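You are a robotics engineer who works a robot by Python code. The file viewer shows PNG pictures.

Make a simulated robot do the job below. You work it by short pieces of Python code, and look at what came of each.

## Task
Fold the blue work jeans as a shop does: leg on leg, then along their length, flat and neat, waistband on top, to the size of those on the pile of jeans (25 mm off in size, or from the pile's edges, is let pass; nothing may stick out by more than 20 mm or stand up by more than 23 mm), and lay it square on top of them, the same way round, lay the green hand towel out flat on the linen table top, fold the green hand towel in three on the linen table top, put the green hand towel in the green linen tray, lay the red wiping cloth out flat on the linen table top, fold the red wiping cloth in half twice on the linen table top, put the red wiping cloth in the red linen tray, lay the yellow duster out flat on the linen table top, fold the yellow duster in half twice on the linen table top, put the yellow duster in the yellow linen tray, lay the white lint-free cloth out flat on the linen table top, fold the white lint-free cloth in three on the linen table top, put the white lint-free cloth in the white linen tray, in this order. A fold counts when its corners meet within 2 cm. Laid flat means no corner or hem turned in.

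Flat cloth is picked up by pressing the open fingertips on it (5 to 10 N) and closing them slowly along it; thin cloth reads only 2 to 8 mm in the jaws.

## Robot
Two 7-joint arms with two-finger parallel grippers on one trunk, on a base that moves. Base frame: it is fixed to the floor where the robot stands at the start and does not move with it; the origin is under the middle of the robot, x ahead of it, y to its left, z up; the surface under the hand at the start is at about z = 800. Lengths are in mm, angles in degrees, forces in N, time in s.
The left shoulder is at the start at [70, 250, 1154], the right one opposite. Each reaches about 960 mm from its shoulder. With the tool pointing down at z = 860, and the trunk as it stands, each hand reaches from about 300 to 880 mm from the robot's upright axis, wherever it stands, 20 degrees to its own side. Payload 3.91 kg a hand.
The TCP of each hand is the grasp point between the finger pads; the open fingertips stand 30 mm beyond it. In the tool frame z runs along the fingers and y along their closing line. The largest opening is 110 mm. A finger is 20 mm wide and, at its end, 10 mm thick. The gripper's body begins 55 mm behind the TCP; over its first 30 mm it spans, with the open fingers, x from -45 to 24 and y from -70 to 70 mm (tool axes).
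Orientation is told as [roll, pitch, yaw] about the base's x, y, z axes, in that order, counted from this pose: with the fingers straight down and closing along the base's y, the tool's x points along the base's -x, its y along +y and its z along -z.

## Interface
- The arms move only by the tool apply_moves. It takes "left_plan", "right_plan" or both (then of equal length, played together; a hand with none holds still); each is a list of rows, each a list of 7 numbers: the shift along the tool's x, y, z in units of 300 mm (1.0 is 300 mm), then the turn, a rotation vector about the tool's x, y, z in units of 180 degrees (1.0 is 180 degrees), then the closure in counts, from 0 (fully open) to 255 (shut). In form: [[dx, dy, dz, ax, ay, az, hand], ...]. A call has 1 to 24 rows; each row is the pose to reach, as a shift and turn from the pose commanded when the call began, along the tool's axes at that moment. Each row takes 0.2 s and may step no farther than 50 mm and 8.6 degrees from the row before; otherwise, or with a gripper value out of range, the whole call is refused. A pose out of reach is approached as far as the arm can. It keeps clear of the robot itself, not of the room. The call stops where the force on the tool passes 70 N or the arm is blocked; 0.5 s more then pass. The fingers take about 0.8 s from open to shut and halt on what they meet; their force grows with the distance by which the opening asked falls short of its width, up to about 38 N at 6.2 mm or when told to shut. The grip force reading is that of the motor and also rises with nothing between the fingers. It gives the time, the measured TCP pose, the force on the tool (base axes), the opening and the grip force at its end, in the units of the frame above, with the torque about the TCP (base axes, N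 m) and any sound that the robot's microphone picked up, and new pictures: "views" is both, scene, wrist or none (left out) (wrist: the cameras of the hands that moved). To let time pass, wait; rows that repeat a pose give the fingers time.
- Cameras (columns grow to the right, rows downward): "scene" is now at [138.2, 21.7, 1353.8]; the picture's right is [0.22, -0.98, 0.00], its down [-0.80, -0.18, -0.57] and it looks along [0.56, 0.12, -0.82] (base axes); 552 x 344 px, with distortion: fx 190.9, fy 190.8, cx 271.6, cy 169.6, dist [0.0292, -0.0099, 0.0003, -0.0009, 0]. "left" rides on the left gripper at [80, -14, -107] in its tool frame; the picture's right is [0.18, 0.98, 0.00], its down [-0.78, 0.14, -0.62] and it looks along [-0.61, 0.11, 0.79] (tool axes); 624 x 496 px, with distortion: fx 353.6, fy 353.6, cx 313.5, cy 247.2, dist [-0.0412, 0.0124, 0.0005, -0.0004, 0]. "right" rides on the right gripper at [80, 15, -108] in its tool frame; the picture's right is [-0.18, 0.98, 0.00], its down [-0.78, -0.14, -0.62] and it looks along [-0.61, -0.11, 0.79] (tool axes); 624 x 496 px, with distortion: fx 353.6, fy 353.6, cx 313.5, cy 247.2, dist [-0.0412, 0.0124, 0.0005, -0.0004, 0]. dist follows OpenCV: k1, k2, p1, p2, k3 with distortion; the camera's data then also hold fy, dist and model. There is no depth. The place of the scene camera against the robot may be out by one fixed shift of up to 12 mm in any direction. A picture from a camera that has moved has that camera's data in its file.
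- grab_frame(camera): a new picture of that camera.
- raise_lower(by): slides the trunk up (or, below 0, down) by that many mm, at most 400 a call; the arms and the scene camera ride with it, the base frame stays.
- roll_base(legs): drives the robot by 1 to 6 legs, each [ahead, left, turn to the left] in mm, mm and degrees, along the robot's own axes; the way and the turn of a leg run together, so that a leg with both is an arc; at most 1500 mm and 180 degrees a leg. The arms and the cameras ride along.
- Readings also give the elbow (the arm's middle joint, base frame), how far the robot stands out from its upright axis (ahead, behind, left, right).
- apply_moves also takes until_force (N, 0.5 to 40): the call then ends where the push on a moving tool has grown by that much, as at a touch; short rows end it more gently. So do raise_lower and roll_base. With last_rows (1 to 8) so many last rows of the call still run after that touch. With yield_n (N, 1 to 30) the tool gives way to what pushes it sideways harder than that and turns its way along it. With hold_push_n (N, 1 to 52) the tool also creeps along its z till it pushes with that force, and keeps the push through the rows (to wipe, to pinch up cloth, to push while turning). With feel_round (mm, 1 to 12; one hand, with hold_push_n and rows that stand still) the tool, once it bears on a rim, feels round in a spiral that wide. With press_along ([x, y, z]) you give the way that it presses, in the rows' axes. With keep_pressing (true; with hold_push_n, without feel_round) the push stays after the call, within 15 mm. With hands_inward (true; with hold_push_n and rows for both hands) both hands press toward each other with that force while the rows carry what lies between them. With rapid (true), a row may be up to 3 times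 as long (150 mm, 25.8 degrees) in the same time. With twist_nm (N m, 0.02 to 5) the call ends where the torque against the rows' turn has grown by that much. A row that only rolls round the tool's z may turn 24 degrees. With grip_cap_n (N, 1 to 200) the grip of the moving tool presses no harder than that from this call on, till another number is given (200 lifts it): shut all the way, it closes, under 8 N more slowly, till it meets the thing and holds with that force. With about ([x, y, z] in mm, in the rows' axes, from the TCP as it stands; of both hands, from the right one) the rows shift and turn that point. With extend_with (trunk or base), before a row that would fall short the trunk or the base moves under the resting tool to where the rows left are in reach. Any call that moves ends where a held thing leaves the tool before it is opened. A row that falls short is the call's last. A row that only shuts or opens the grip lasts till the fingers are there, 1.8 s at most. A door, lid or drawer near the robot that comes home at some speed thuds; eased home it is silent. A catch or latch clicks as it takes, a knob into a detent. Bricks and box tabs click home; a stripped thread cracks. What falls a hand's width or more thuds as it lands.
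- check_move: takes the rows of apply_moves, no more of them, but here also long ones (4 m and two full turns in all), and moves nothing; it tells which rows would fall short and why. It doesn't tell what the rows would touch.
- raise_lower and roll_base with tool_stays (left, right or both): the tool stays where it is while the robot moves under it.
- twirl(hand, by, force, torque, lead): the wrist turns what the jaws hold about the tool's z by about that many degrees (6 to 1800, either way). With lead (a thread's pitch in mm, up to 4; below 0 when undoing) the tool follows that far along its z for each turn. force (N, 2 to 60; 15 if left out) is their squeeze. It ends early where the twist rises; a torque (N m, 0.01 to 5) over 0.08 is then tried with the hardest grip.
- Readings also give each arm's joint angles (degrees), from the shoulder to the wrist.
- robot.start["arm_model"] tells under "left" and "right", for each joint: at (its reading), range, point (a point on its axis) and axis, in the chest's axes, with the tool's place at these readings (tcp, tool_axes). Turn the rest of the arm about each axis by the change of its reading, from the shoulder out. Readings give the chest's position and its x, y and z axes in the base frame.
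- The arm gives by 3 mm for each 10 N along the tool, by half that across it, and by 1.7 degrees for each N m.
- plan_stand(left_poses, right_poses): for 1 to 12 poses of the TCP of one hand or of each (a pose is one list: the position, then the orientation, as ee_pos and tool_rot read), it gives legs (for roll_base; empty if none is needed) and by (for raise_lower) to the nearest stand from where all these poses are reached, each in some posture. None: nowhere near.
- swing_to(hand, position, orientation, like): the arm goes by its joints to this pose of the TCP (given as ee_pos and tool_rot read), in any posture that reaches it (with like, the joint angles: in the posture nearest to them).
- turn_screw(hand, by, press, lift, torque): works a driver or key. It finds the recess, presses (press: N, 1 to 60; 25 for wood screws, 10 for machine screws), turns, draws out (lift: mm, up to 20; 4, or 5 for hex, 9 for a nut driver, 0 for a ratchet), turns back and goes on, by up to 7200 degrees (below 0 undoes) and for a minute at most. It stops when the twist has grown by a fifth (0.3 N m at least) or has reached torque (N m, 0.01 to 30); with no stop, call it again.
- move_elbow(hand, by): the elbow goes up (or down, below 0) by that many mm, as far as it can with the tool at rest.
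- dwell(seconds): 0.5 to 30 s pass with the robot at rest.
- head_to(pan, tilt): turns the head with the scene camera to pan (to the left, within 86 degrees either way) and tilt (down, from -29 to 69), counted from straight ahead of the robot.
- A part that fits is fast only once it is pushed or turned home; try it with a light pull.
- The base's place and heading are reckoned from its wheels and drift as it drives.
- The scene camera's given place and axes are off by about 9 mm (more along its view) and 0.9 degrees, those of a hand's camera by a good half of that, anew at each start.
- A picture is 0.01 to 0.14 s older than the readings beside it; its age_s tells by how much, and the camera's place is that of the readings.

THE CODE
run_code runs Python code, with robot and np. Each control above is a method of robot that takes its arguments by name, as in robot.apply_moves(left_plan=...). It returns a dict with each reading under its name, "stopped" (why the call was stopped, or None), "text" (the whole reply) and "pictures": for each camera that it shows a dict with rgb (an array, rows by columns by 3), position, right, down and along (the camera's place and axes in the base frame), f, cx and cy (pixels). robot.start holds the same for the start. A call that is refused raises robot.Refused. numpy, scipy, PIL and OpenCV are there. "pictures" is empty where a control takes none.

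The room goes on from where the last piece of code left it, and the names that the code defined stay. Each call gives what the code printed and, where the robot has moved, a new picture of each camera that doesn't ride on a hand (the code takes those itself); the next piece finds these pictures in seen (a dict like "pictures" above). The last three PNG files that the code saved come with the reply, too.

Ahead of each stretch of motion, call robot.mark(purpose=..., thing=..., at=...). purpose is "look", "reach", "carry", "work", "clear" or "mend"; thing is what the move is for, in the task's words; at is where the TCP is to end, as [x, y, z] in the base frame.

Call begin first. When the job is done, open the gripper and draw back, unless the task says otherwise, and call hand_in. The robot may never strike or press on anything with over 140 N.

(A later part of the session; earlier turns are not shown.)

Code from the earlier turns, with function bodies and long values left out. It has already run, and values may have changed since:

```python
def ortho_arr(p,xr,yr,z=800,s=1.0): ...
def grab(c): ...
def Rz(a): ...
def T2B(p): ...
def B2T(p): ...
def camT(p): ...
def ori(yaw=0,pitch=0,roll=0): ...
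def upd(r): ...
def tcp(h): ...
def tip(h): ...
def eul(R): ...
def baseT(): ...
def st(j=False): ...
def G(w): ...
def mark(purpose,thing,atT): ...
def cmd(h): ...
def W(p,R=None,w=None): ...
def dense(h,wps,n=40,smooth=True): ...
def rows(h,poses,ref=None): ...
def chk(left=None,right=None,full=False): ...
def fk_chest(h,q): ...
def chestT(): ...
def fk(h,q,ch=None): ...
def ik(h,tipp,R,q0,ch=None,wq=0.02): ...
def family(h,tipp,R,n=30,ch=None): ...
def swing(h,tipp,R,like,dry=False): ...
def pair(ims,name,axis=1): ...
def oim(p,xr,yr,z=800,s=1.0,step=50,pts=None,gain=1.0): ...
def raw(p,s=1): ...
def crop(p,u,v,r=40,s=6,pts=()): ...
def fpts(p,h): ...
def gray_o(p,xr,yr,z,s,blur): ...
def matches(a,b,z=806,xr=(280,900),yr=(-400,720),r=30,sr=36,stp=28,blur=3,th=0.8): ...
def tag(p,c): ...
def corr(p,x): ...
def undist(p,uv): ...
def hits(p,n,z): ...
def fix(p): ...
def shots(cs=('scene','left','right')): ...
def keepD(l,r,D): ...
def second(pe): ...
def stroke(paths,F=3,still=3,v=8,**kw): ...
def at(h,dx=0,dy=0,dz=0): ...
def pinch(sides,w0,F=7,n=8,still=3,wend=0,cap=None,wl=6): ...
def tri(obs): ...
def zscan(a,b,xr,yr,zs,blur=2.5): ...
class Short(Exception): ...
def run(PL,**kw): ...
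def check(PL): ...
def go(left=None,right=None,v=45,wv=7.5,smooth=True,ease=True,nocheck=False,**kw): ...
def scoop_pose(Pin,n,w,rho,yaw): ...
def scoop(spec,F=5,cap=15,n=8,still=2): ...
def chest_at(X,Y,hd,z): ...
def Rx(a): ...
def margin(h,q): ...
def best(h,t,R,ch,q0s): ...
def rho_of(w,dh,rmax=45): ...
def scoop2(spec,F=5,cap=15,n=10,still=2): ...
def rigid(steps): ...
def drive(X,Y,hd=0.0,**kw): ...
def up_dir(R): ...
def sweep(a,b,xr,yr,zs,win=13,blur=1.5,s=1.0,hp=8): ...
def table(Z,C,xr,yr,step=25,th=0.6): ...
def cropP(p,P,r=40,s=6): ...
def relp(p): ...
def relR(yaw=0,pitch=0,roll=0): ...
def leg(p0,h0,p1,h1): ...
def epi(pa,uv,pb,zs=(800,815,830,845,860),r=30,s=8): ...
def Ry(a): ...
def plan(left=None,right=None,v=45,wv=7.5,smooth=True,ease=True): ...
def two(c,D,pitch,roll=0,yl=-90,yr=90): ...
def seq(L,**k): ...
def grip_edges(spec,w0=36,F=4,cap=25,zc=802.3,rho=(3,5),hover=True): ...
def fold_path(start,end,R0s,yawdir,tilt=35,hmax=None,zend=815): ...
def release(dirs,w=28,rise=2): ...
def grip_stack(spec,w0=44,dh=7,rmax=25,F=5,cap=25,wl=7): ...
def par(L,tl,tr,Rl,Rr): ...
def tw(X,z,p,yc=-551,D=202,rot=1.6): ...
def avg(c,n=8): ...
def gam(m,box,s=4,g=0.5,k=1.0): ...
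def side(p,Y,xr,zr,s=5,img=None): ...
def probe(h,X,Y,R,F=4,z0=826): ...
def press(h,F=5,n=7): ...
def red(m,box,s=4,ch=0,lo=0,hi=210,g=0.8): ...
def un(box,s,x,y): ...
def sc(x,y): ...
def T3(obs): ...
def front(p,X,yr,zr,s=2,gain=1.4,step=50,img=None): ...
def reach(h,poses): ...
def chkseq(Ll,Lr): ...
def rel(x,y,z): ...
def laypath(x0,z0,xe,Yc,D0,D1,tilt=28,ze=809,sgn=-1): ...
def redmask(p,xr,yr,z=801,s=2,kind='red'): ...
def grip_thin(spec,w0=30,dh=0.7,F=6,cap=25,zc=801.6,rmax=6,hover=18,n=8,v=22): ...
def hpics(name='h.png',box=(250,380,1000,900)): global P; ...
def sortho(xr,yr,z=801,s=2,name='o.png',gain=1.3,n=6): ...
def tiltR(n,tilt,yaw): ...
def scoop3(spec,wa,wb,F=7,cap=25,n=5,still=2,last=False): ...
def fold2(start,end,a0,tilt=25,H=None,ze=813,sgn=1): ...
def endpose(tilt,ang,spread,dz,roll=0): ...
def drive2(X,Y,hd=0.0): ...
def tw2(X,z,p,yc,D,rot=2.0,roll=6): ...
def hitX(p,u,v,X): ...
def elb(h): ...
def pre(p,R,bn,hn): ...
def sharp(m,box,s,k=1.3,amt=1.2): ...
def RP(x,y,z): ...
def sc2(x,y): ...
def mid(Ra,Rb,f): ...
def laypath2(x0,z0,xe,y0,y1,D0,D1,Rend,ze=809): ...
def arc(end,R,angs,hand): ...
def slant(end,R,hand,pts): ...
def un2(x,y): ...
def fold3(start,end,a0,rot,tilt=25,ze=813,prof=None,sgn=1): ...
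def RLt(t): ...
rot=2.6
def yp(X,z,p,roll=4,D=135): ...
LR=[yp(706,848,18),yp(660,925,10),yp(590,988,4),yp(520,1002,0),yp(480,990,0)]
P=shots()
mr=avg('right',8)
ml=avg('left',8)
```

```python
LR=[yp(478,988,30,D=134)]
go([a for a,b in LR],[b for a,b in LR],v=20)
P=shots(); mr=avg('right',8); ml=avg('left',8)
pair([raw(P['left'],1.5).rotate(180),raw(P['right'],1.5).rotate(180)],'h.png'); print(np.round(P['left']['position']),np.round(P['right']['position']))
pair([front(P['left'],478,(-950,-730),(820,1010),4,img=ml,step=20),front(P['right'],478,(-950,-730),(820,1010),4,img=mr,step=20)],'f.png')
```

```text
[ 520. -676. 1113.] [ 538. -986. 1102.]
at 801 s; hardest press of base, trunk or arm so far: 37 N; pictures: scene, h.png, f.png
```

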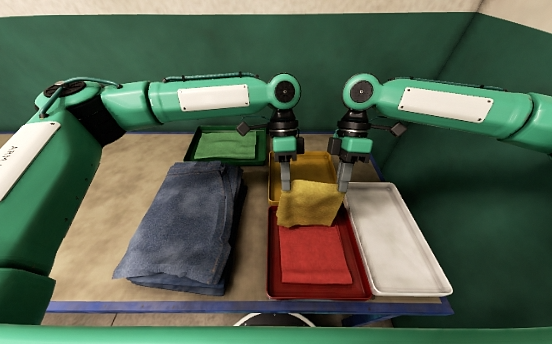

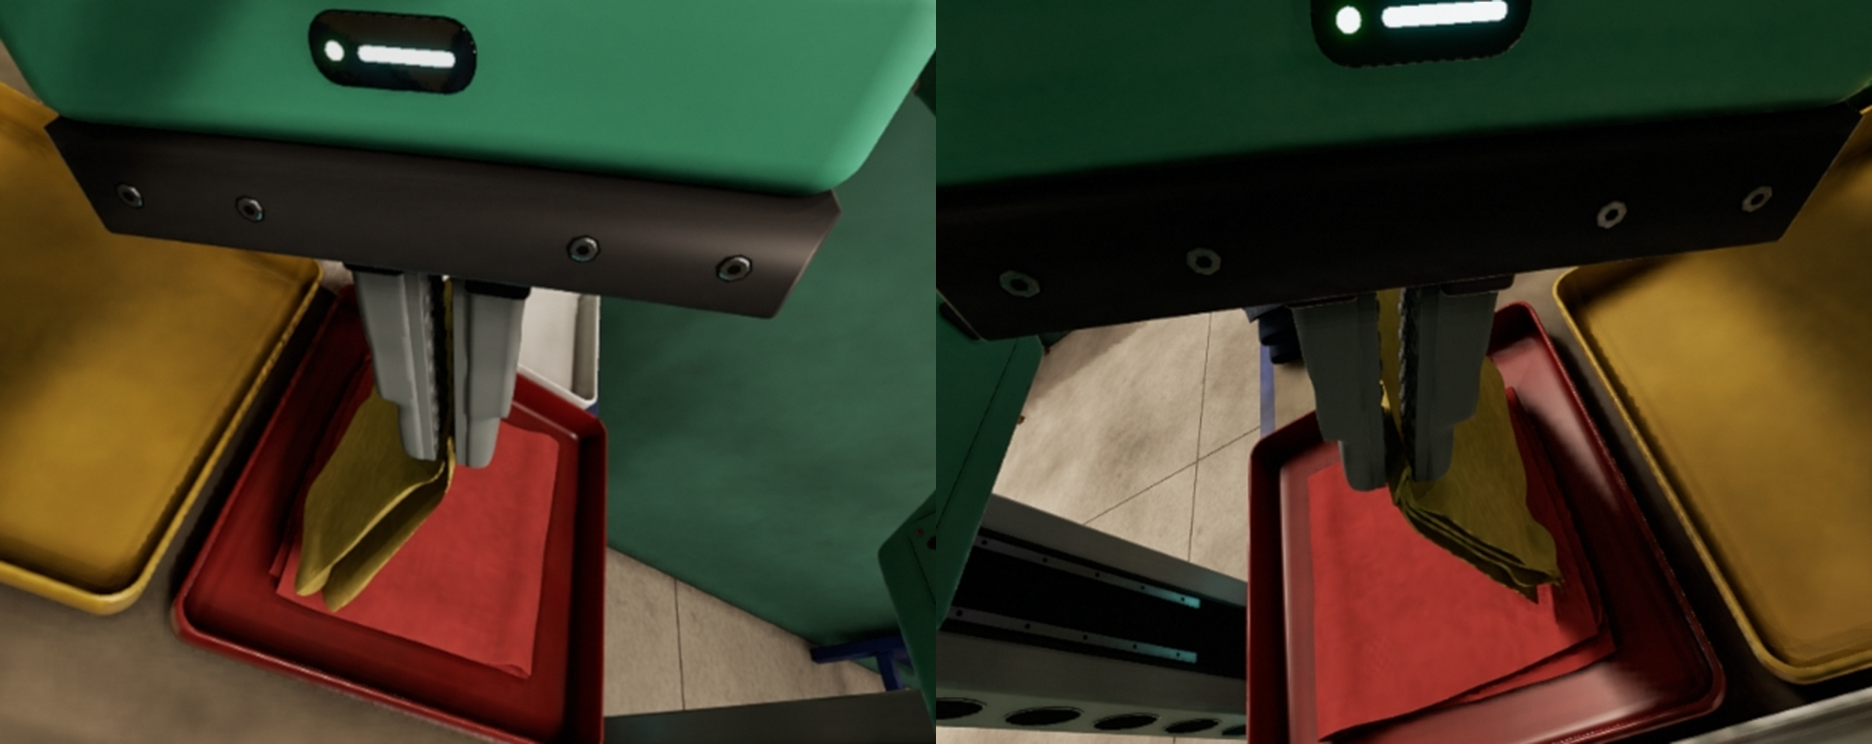

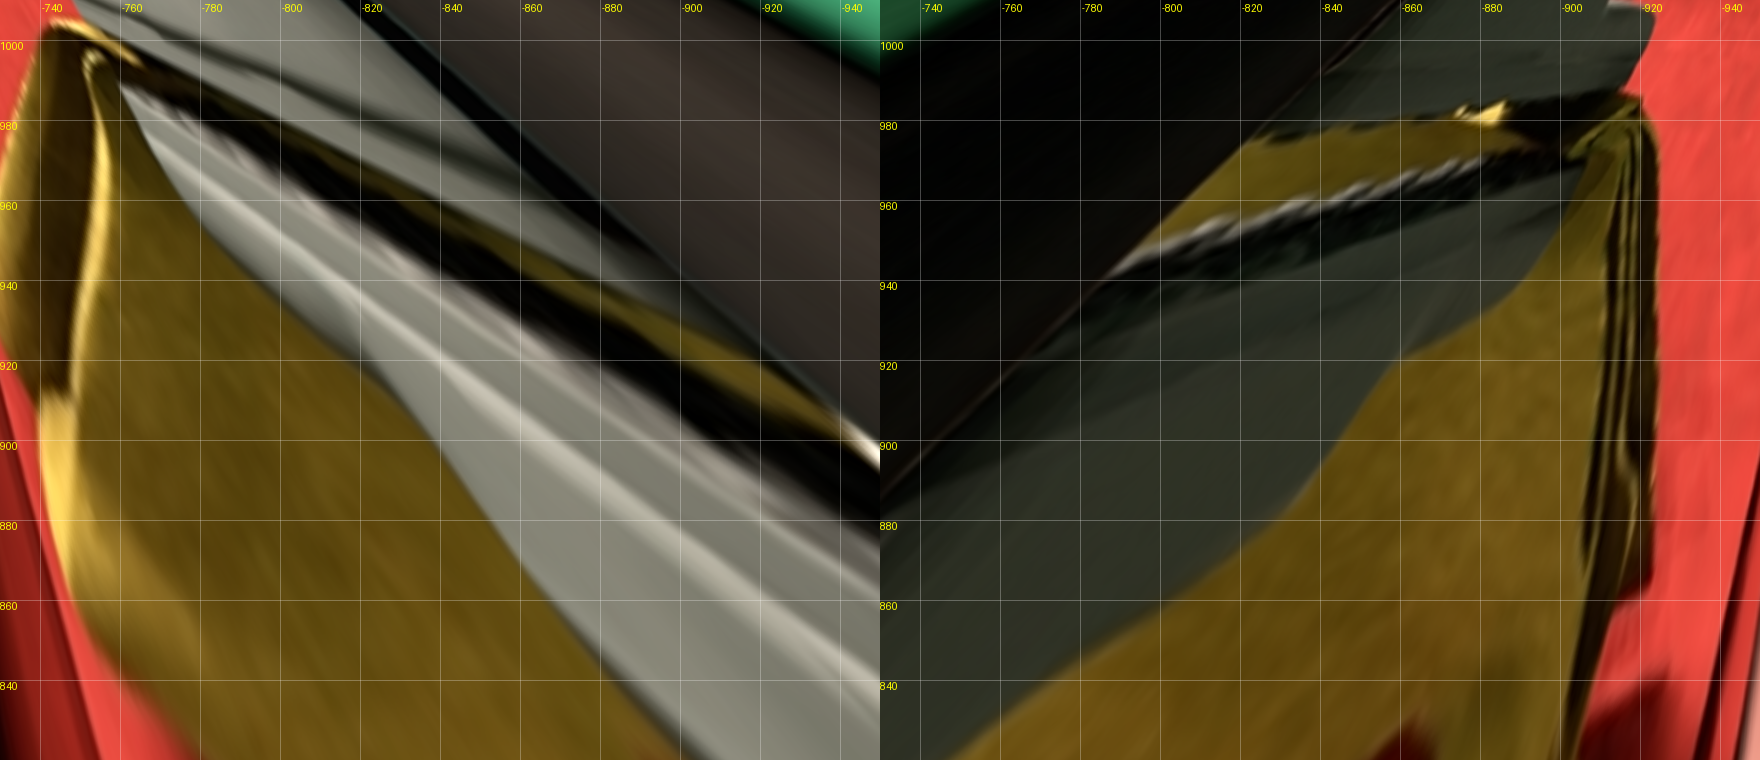

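```python
gam(mr,(300,280,450,420),7,0.5,2.2).save('z1.png'); gam(ml,(170,260,320,420),6,0.55,1.8).save('z2.png')
```

```text
at 801 s; hardest press of base, trunk or arm so far: 37 N; pictures: z1.png, z2.png
```

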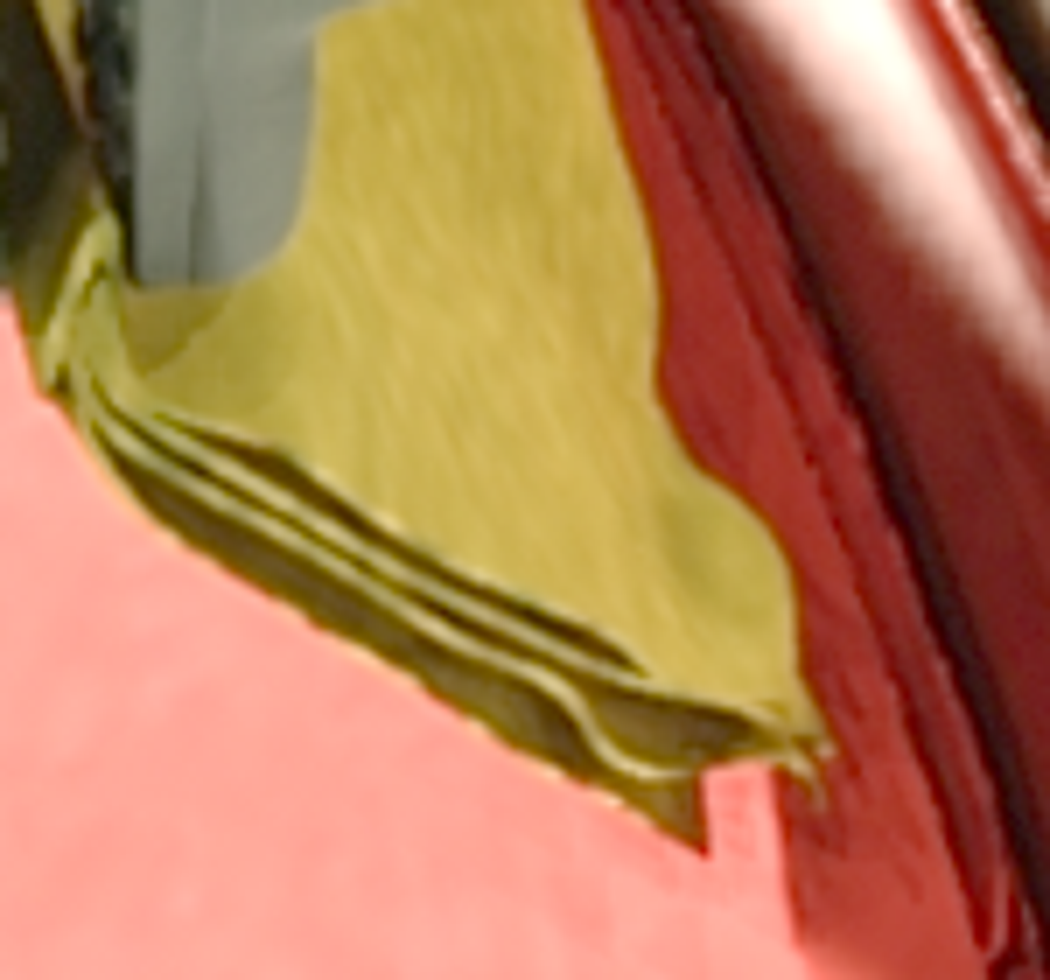

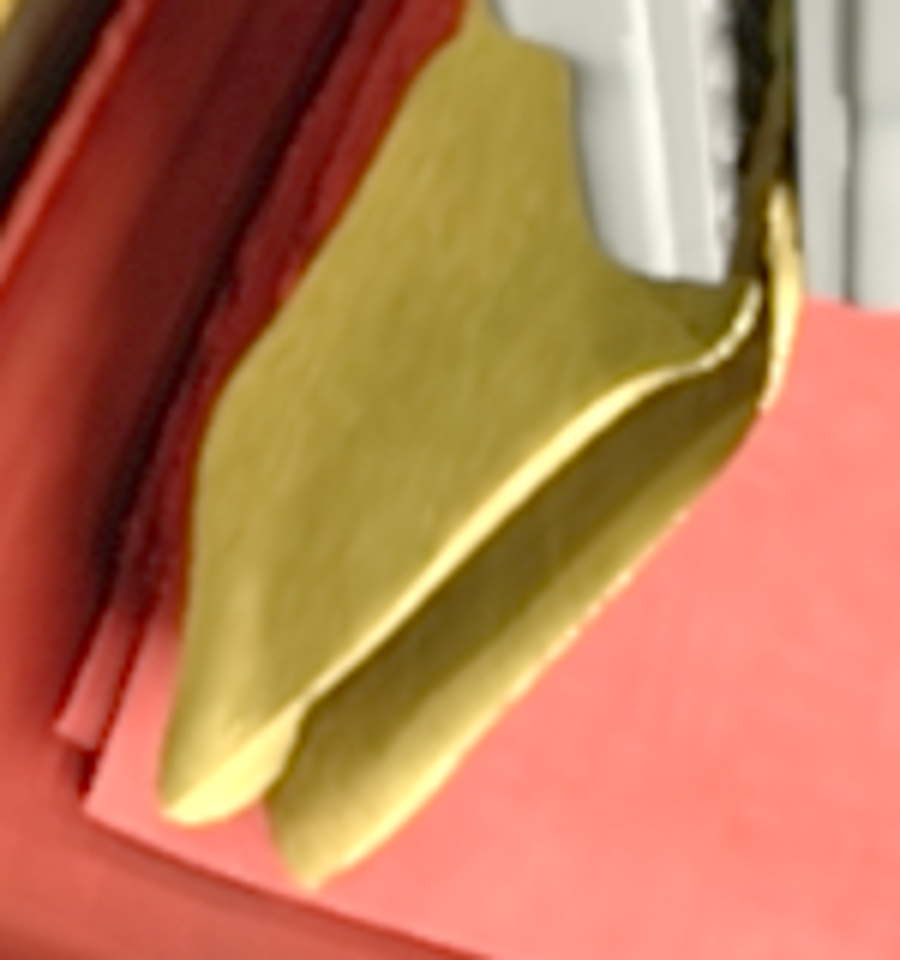

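```python
mark('carry','yellow duster',[724,-895,850])
pts=[(488,969,24),(512,959,20),(542,947,18),(572,933,18),(600,913,20),(625,880,22),(642,845,23),(660,825,23)]
LR=[yp(*p,D=134) for p in pts]
go([a for a,b in LR],[b for a,b in LR],v=16)
P=shots(); pair([raw(P['left'],1.5).rotate(180),raw(P['right'],1.5).rotate(180)],'h0.png')
LR=[yp(690,821,23,D=134),yp(722,820,23,D=134)]
go([a for a,b in LR],[b for a,b in LR],v=12)
st()
P=shots(); mr=avg('right',8); ml=avg('left',8)
pair([raw(P['left'],1.5).rotate(180),raw(P['right'],1.5).rotate(180)],'h.png')
pair([gam(ml,(400,330,570,460),5,0.6,1.5),gam(mr,(40,350,210,460),5,0.6,1.4)],'z1.png')
```

```text
L tip [ 718.  -762.7  818.1] ypr [-85.8  -3.5 -23.2] F [-0.4  0.2  0.8] w 4.9 gf 21.5 
R tip [ 725.8 -896.4  819.4] ypr [91.3 -3.7 23.2] F [-0.7 -0.5  1.5] w 6.1 gf 23.9 
["left joints allow a turn about the tool's z of: [120.0, -230.0]", "right joints allow a turn about the tool's z of: [230.0, -110.0]", 'hardest press of base, trunk or arm so far: 37 N', 'stops so far: 1']
at 807 s; hardest press of base, trunk or arm so far: 37 N; pictures: scene, h0.png, h.png, z1.png
```

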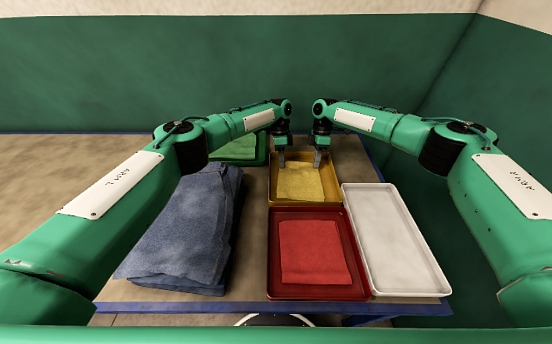

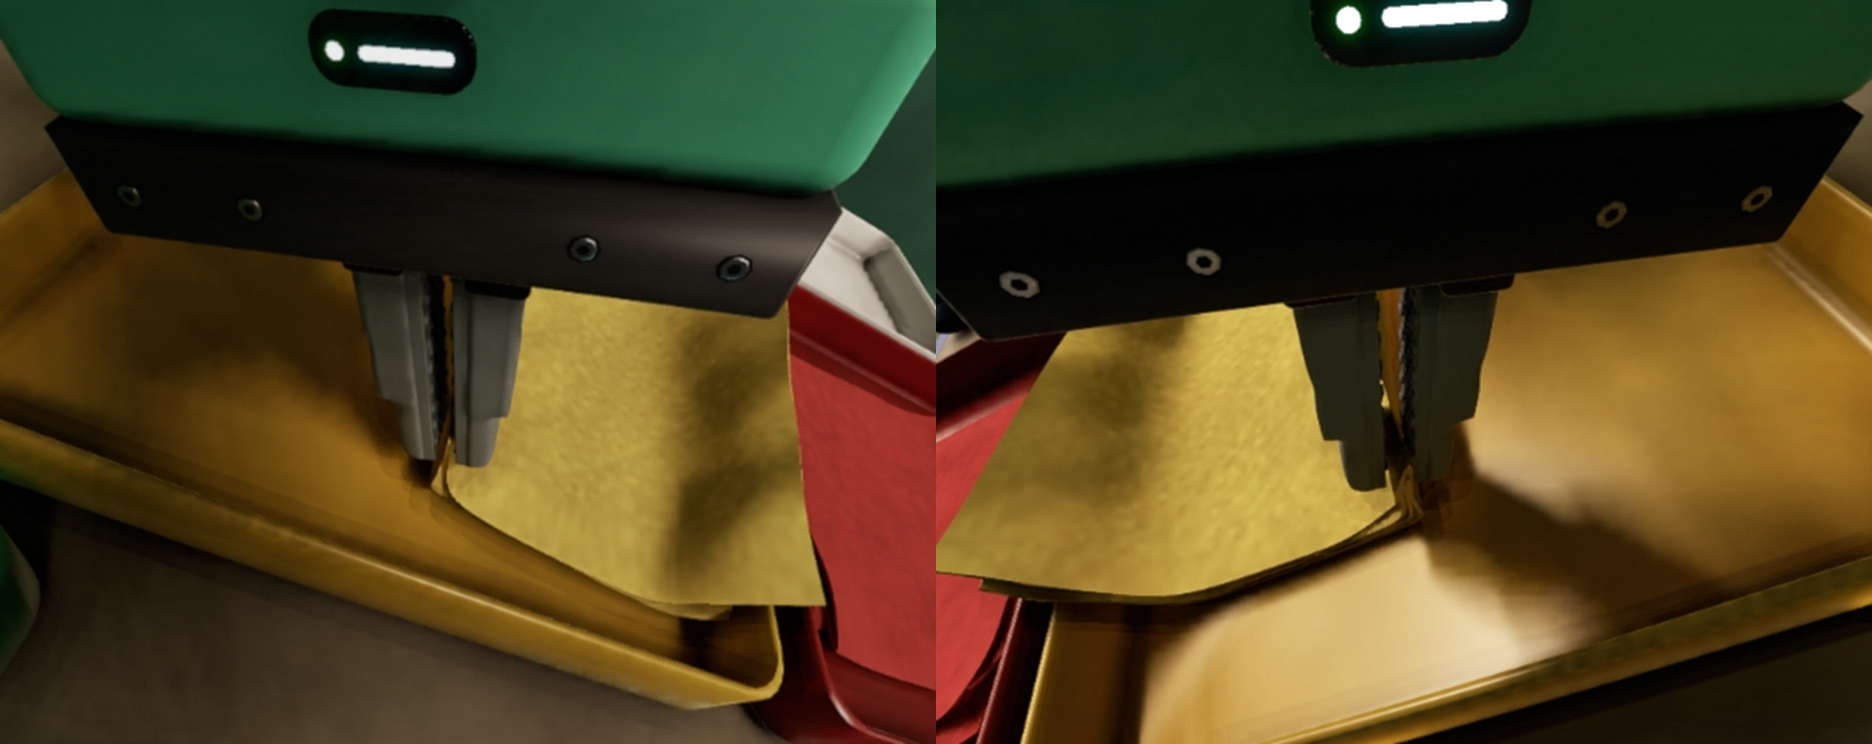

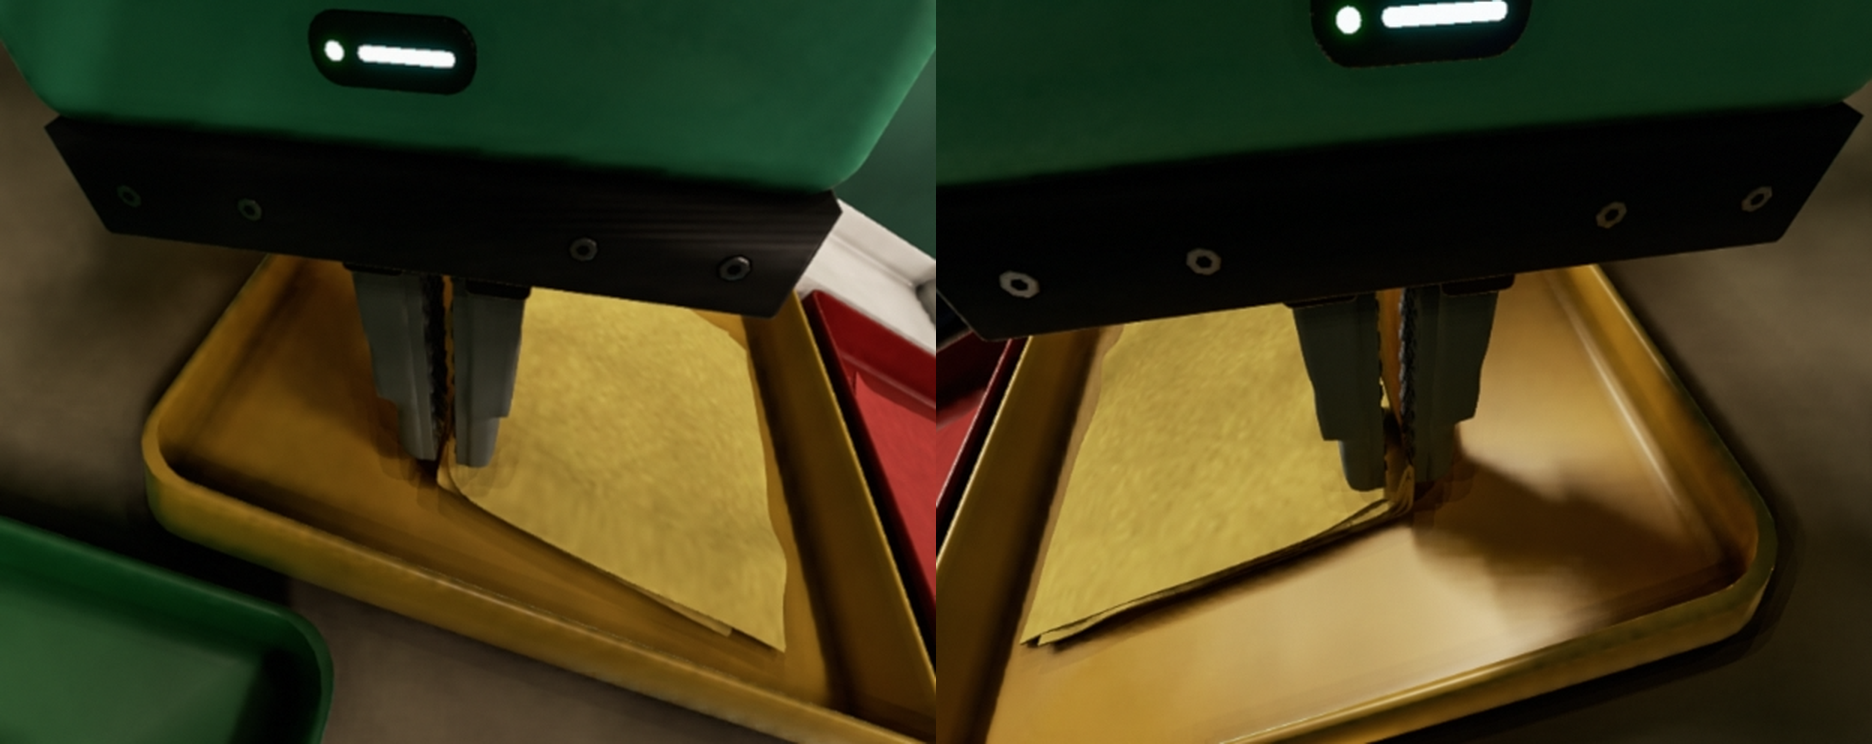

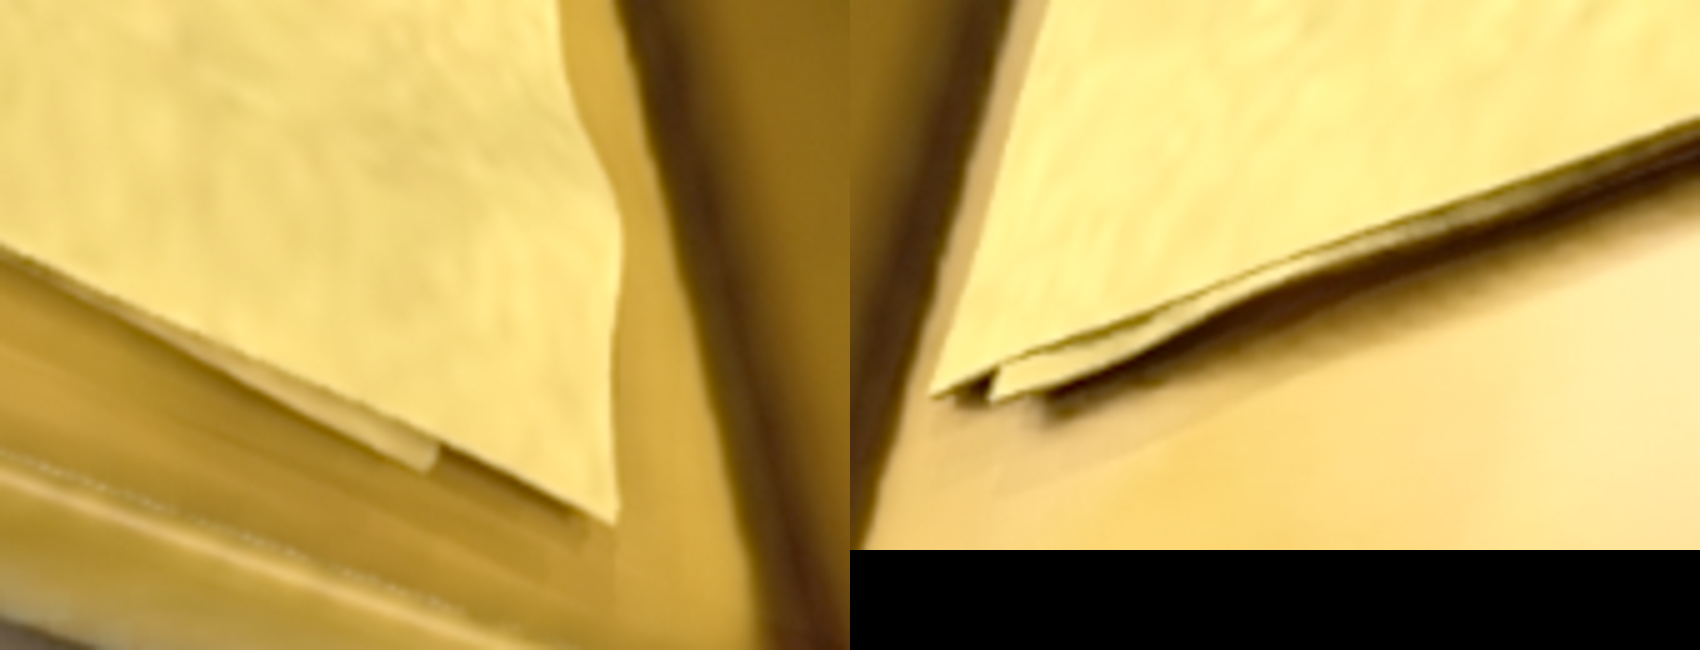

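```python
pts1=[(728,850,16),(742,920,4),(775,988,-10),(820,995,-20),(843,972,-24)]
pts2=[(819,959,-22),(789,947,-20),(759,933,-18),(731,913,-18),(706,880,-18),(689,845,-18),(671,825,-18),(640,821,-16),(612,819,-14)]
LR=[yp(*p,D=134) for p in pts1+pts2]
print(chkseq([a for a,b in LR],[b for a,b in LR]))
pair([oim(P['left'],(540,790),(-850,-700),809,3.5,step=20),oim(P['right'],(540,790),(-960,-810),809,3.5,step=20)],'o.png')
```

```text
every row is in reach
at 807 s; hardest press of base, trunk or arm so far: 37 N; pictures: scene, o.png
```

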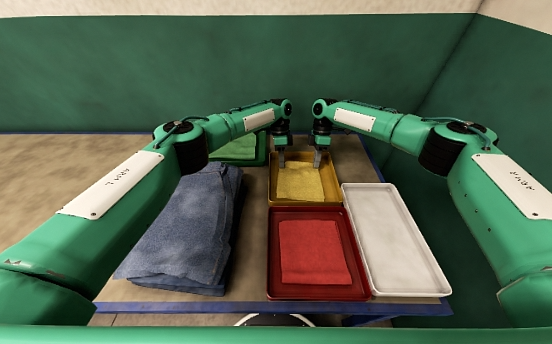

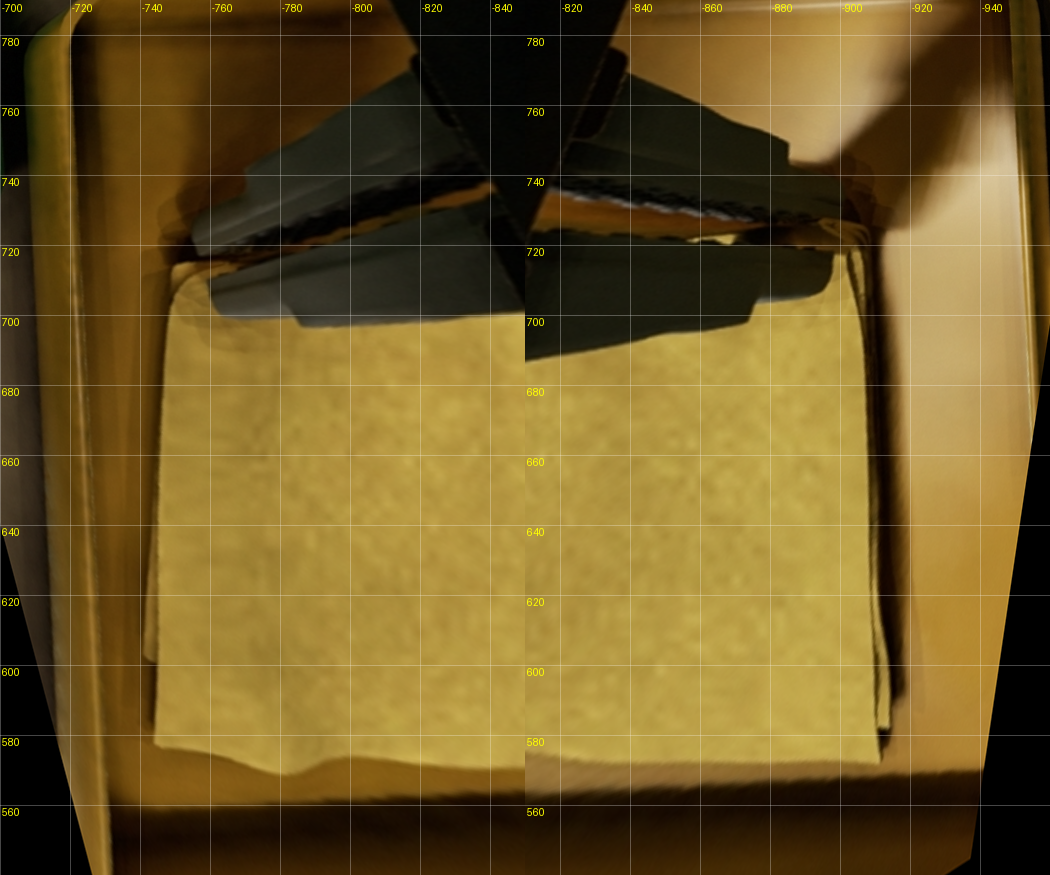

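```python
mark('mend','yellow duster',[615,-901,850])
LR=[yp(*p,D=134) for p in pts1]
go([a for a,b in LR],[b for a,b in LR],v=22)
LR=[yp(*p,D=134) for p in pts2]
go([a for a,b in LR],[b for a,b in LR],v=15)
st(True)
P=shots(); mr=avg('right',8); ml=avg('left',8)
pair([raw(P['left'],1.5).rotate(180),raw(P['right'],1.5).rotate(180)],'h.png')
pair([oim(P['left'],(560,800),(-850,-700),810,3.5,step=20),oim(P['right'],(560,800),(-960,-810),810,3.5,step=20)],'o.png')
```

```text
L tip [ 608.1 -769.1  819.5] ypr [-87.9  -3.7  14. ] F [ 0.9 -0.3  2. ] w 4.8 gf 20.9 [  90   15 -109  100   71  -67    1]
R tip [ 614.7 -899.9  821. ] ypr [ 93.4  -4.  -13.8] F [-0.3 -0.4  0.3] w 6.0 gf 22.8 [  85   43 -104  113   67  -68  -14]
["left joints allow a turn about the tool's z of: [170.0, -220.0]", "right joints allow a turn about the tool's z of: [230.0, -170.0]", 'hardest press of base, trunk or arm so far: 37 N', 'stops so far: 1']
at 815 s; hardest press of base, trunk or arm so far: 37 N; pictures: scene, h.png, o.png
```

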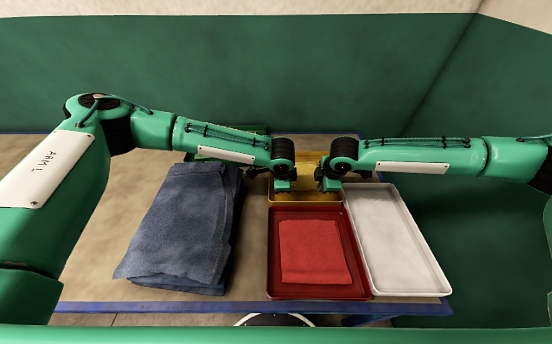

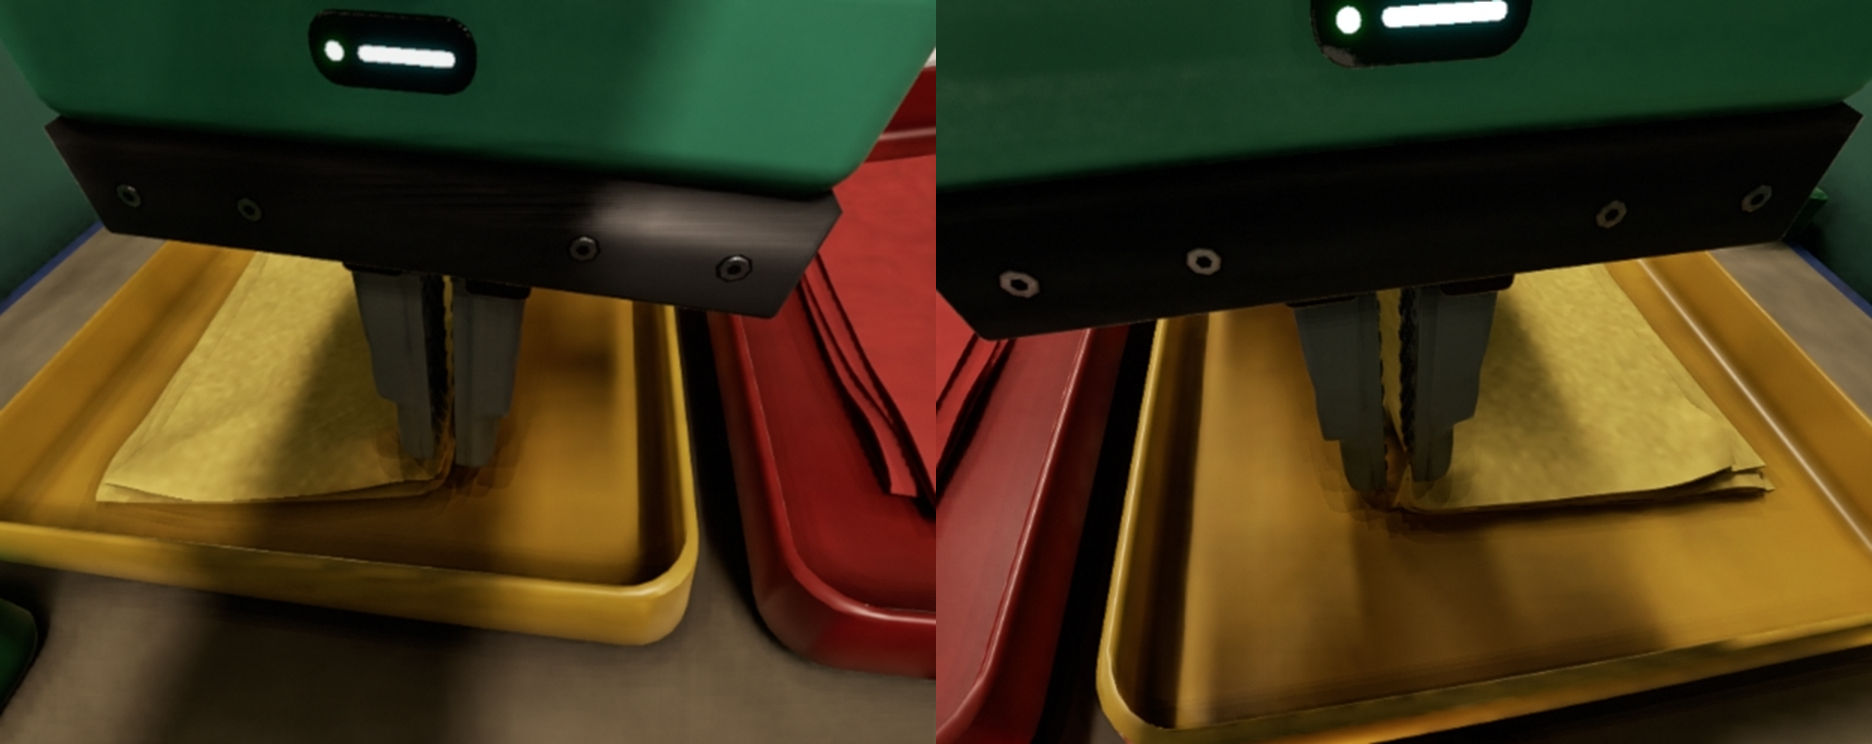

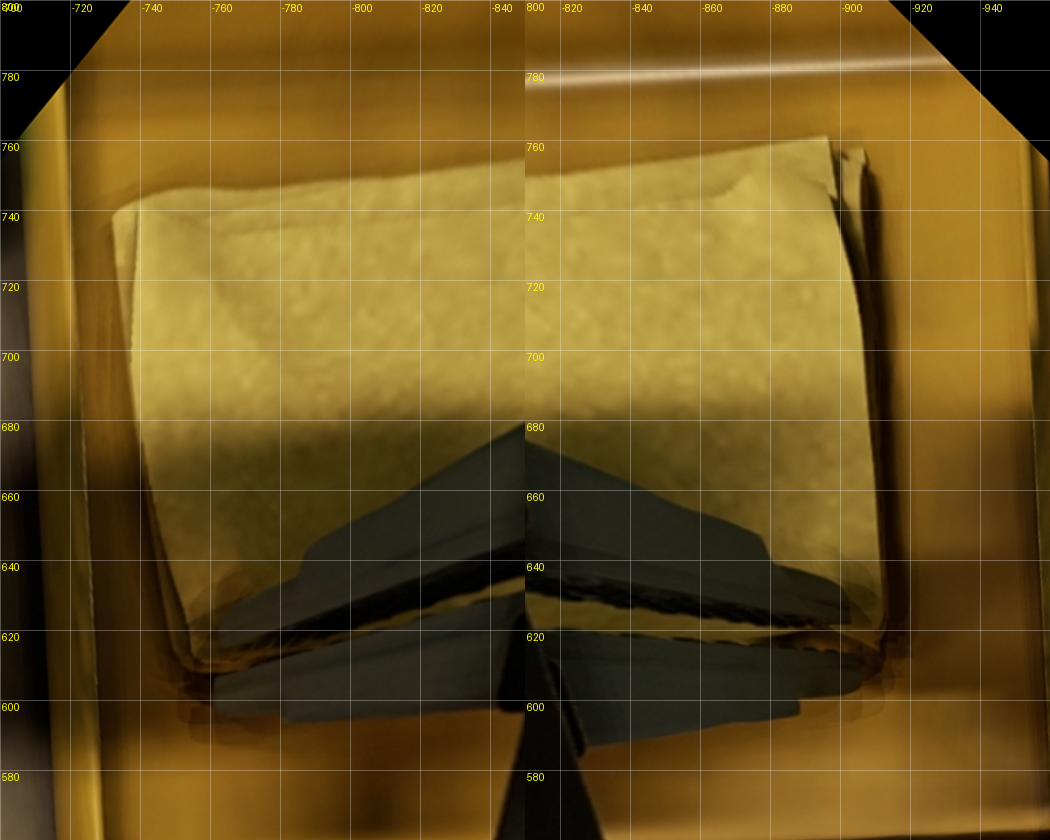

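```python
mark('clear','yellow duster',[690,-900,900])
nF=-np.array([np.cos(np.radians(rot)),np.sin(np.radians(rot))])
Ll=[];Lr=[]
for dx,z,p,w in [(-5,819,-10,16),(-13,819,-4,32),(-21,820,2,48),(-21,845,0,48)]:
    a,b=yp(612+dx,z,p,D=133); Ll.append(W(a[0],a[1],w)); Lr.append(W(b[0],b[1],w))
go(Ll,Lr,v=12,ease=False)
st()
P=shots(); pair([raw(P['left'],1.5).rotate(180),raw(P['right'],1.5).rotate(180)],'h.png')
pair([oim(P['left'],(560,800),(-850,-700),810,3.5,step=20),oim(P['right'],(560,800),(-960,-810),810,3.5,step=20)],'o.png')
```

```text
L tip [ 588.1 -768.3  844.3] ypr [-87.6  -4.2  -0.1] F [ 0.3 -0.3 -0.3] w 47.8 gf 0.0 
R tip [ 593.5 -902.8  842.8] ypr [92.6 -3.8  0.1] F [ 0.8  0.1 -0.7] w 48.0 gf 0.0 
["left joints allow a turn about the tool's z of: [160.0, -180.0]", "right joints allow a turn about the tool's z of: [190.0, -150.0]", 'hardest press of base, trunk or arm so far: 37 N', 'stops so far: 1']
at 817 s; hardest press of base, trunk or arm so far: 37 N; pictures: scene, h.png, o.png
```

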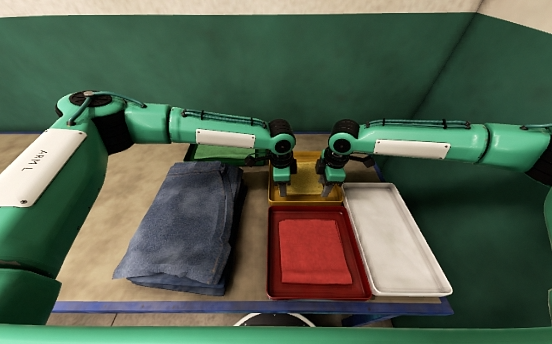

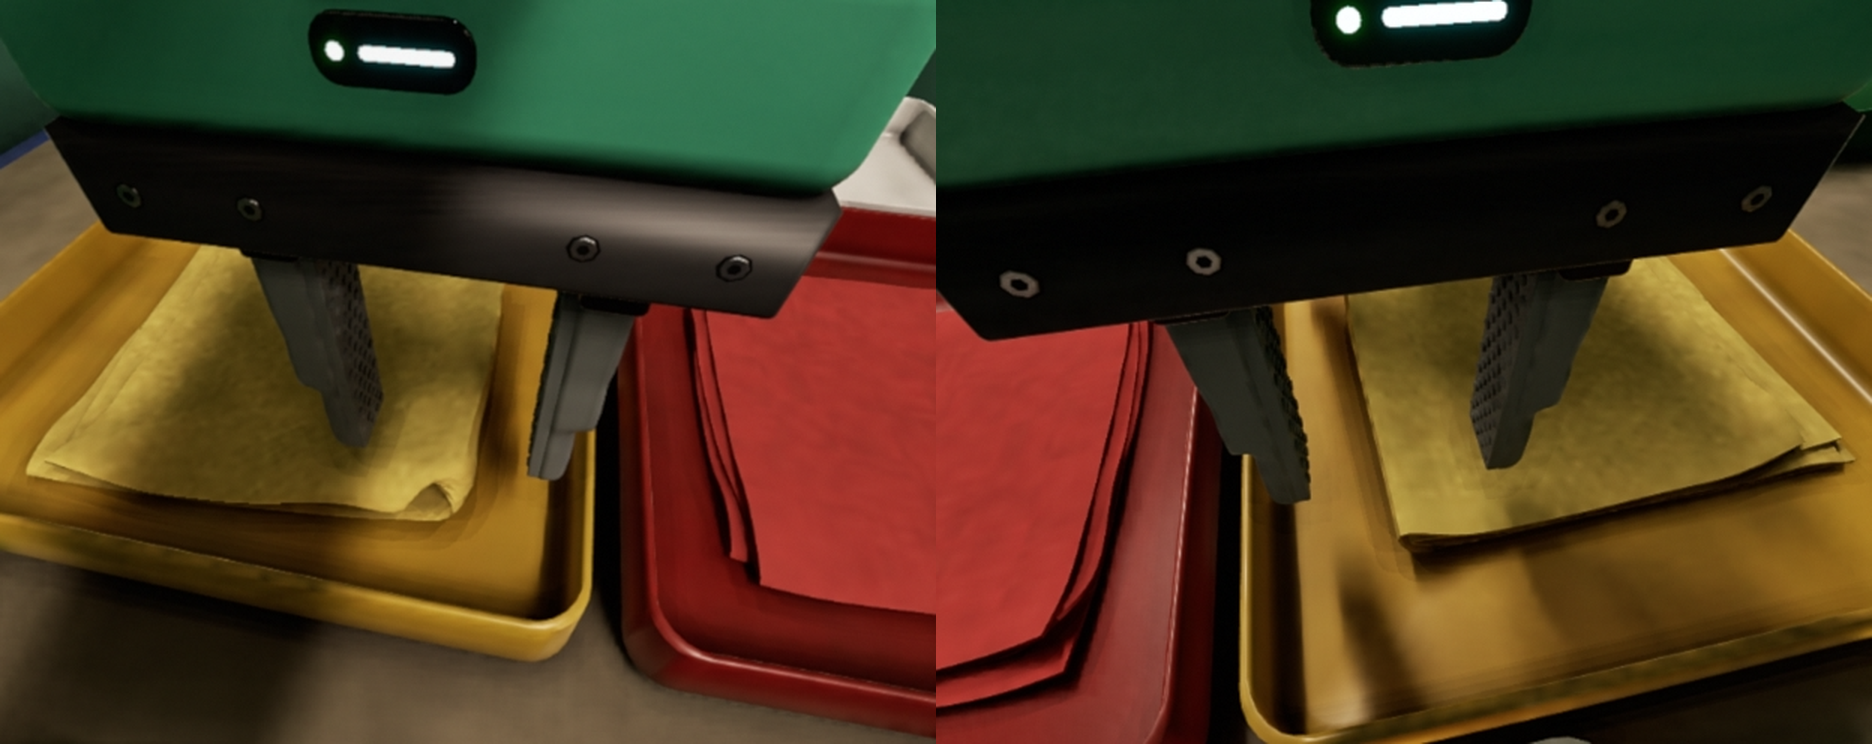

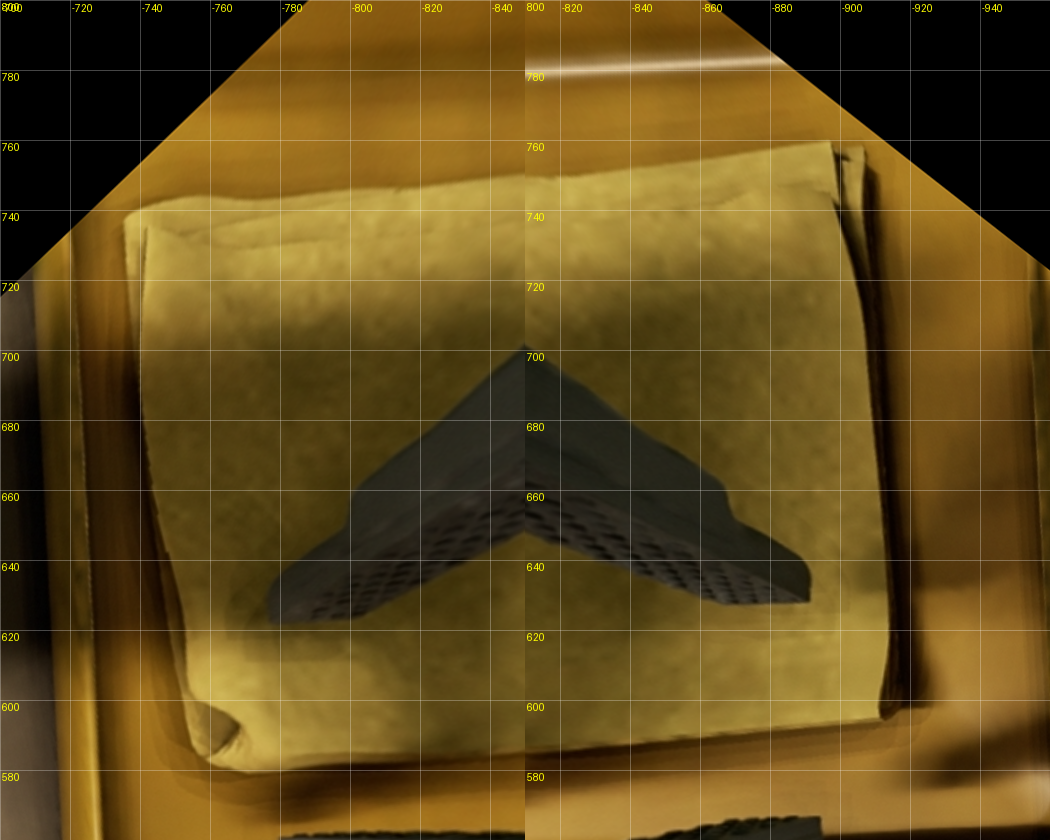

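```python
mr=avg('right',10); PR1=dict(P['right'],rgb=mr.astype(np.uint8))
gam(mr,(0,350,140,490),7,0.6,1.8).save('z1.png')
oim(PR1,(440,530),(-980,-880),811,8,step=10,gain=1.8).save('z2.png')
mark('clear','yellow duster',[735,-905,910])
go([W([590,-765,900],ori(-88),48),W([560,-720,985],ori(-85),48)],[W([620,-903,868],ori(92),48),W([735,-900,872],ori(88),48)],v=35)
P=shots(); mr2=avg('right',10); PR2=dict(P['right'],rgb=mr2.astype(np.uint8))
oim(PR2,(700,790),(-930,-830),810,9,step=10,gain=1.6).save('o.png'); print(np.round(PR1['position']),np.round(PR2['position']))
```

```text
[ 589. -985.  970.] [ 723. -973. 1007.]
at 819 s; hardest press of base, trunk or arm so far: 37 N; pictures: scene, z1.png, z2.png, o.png
```

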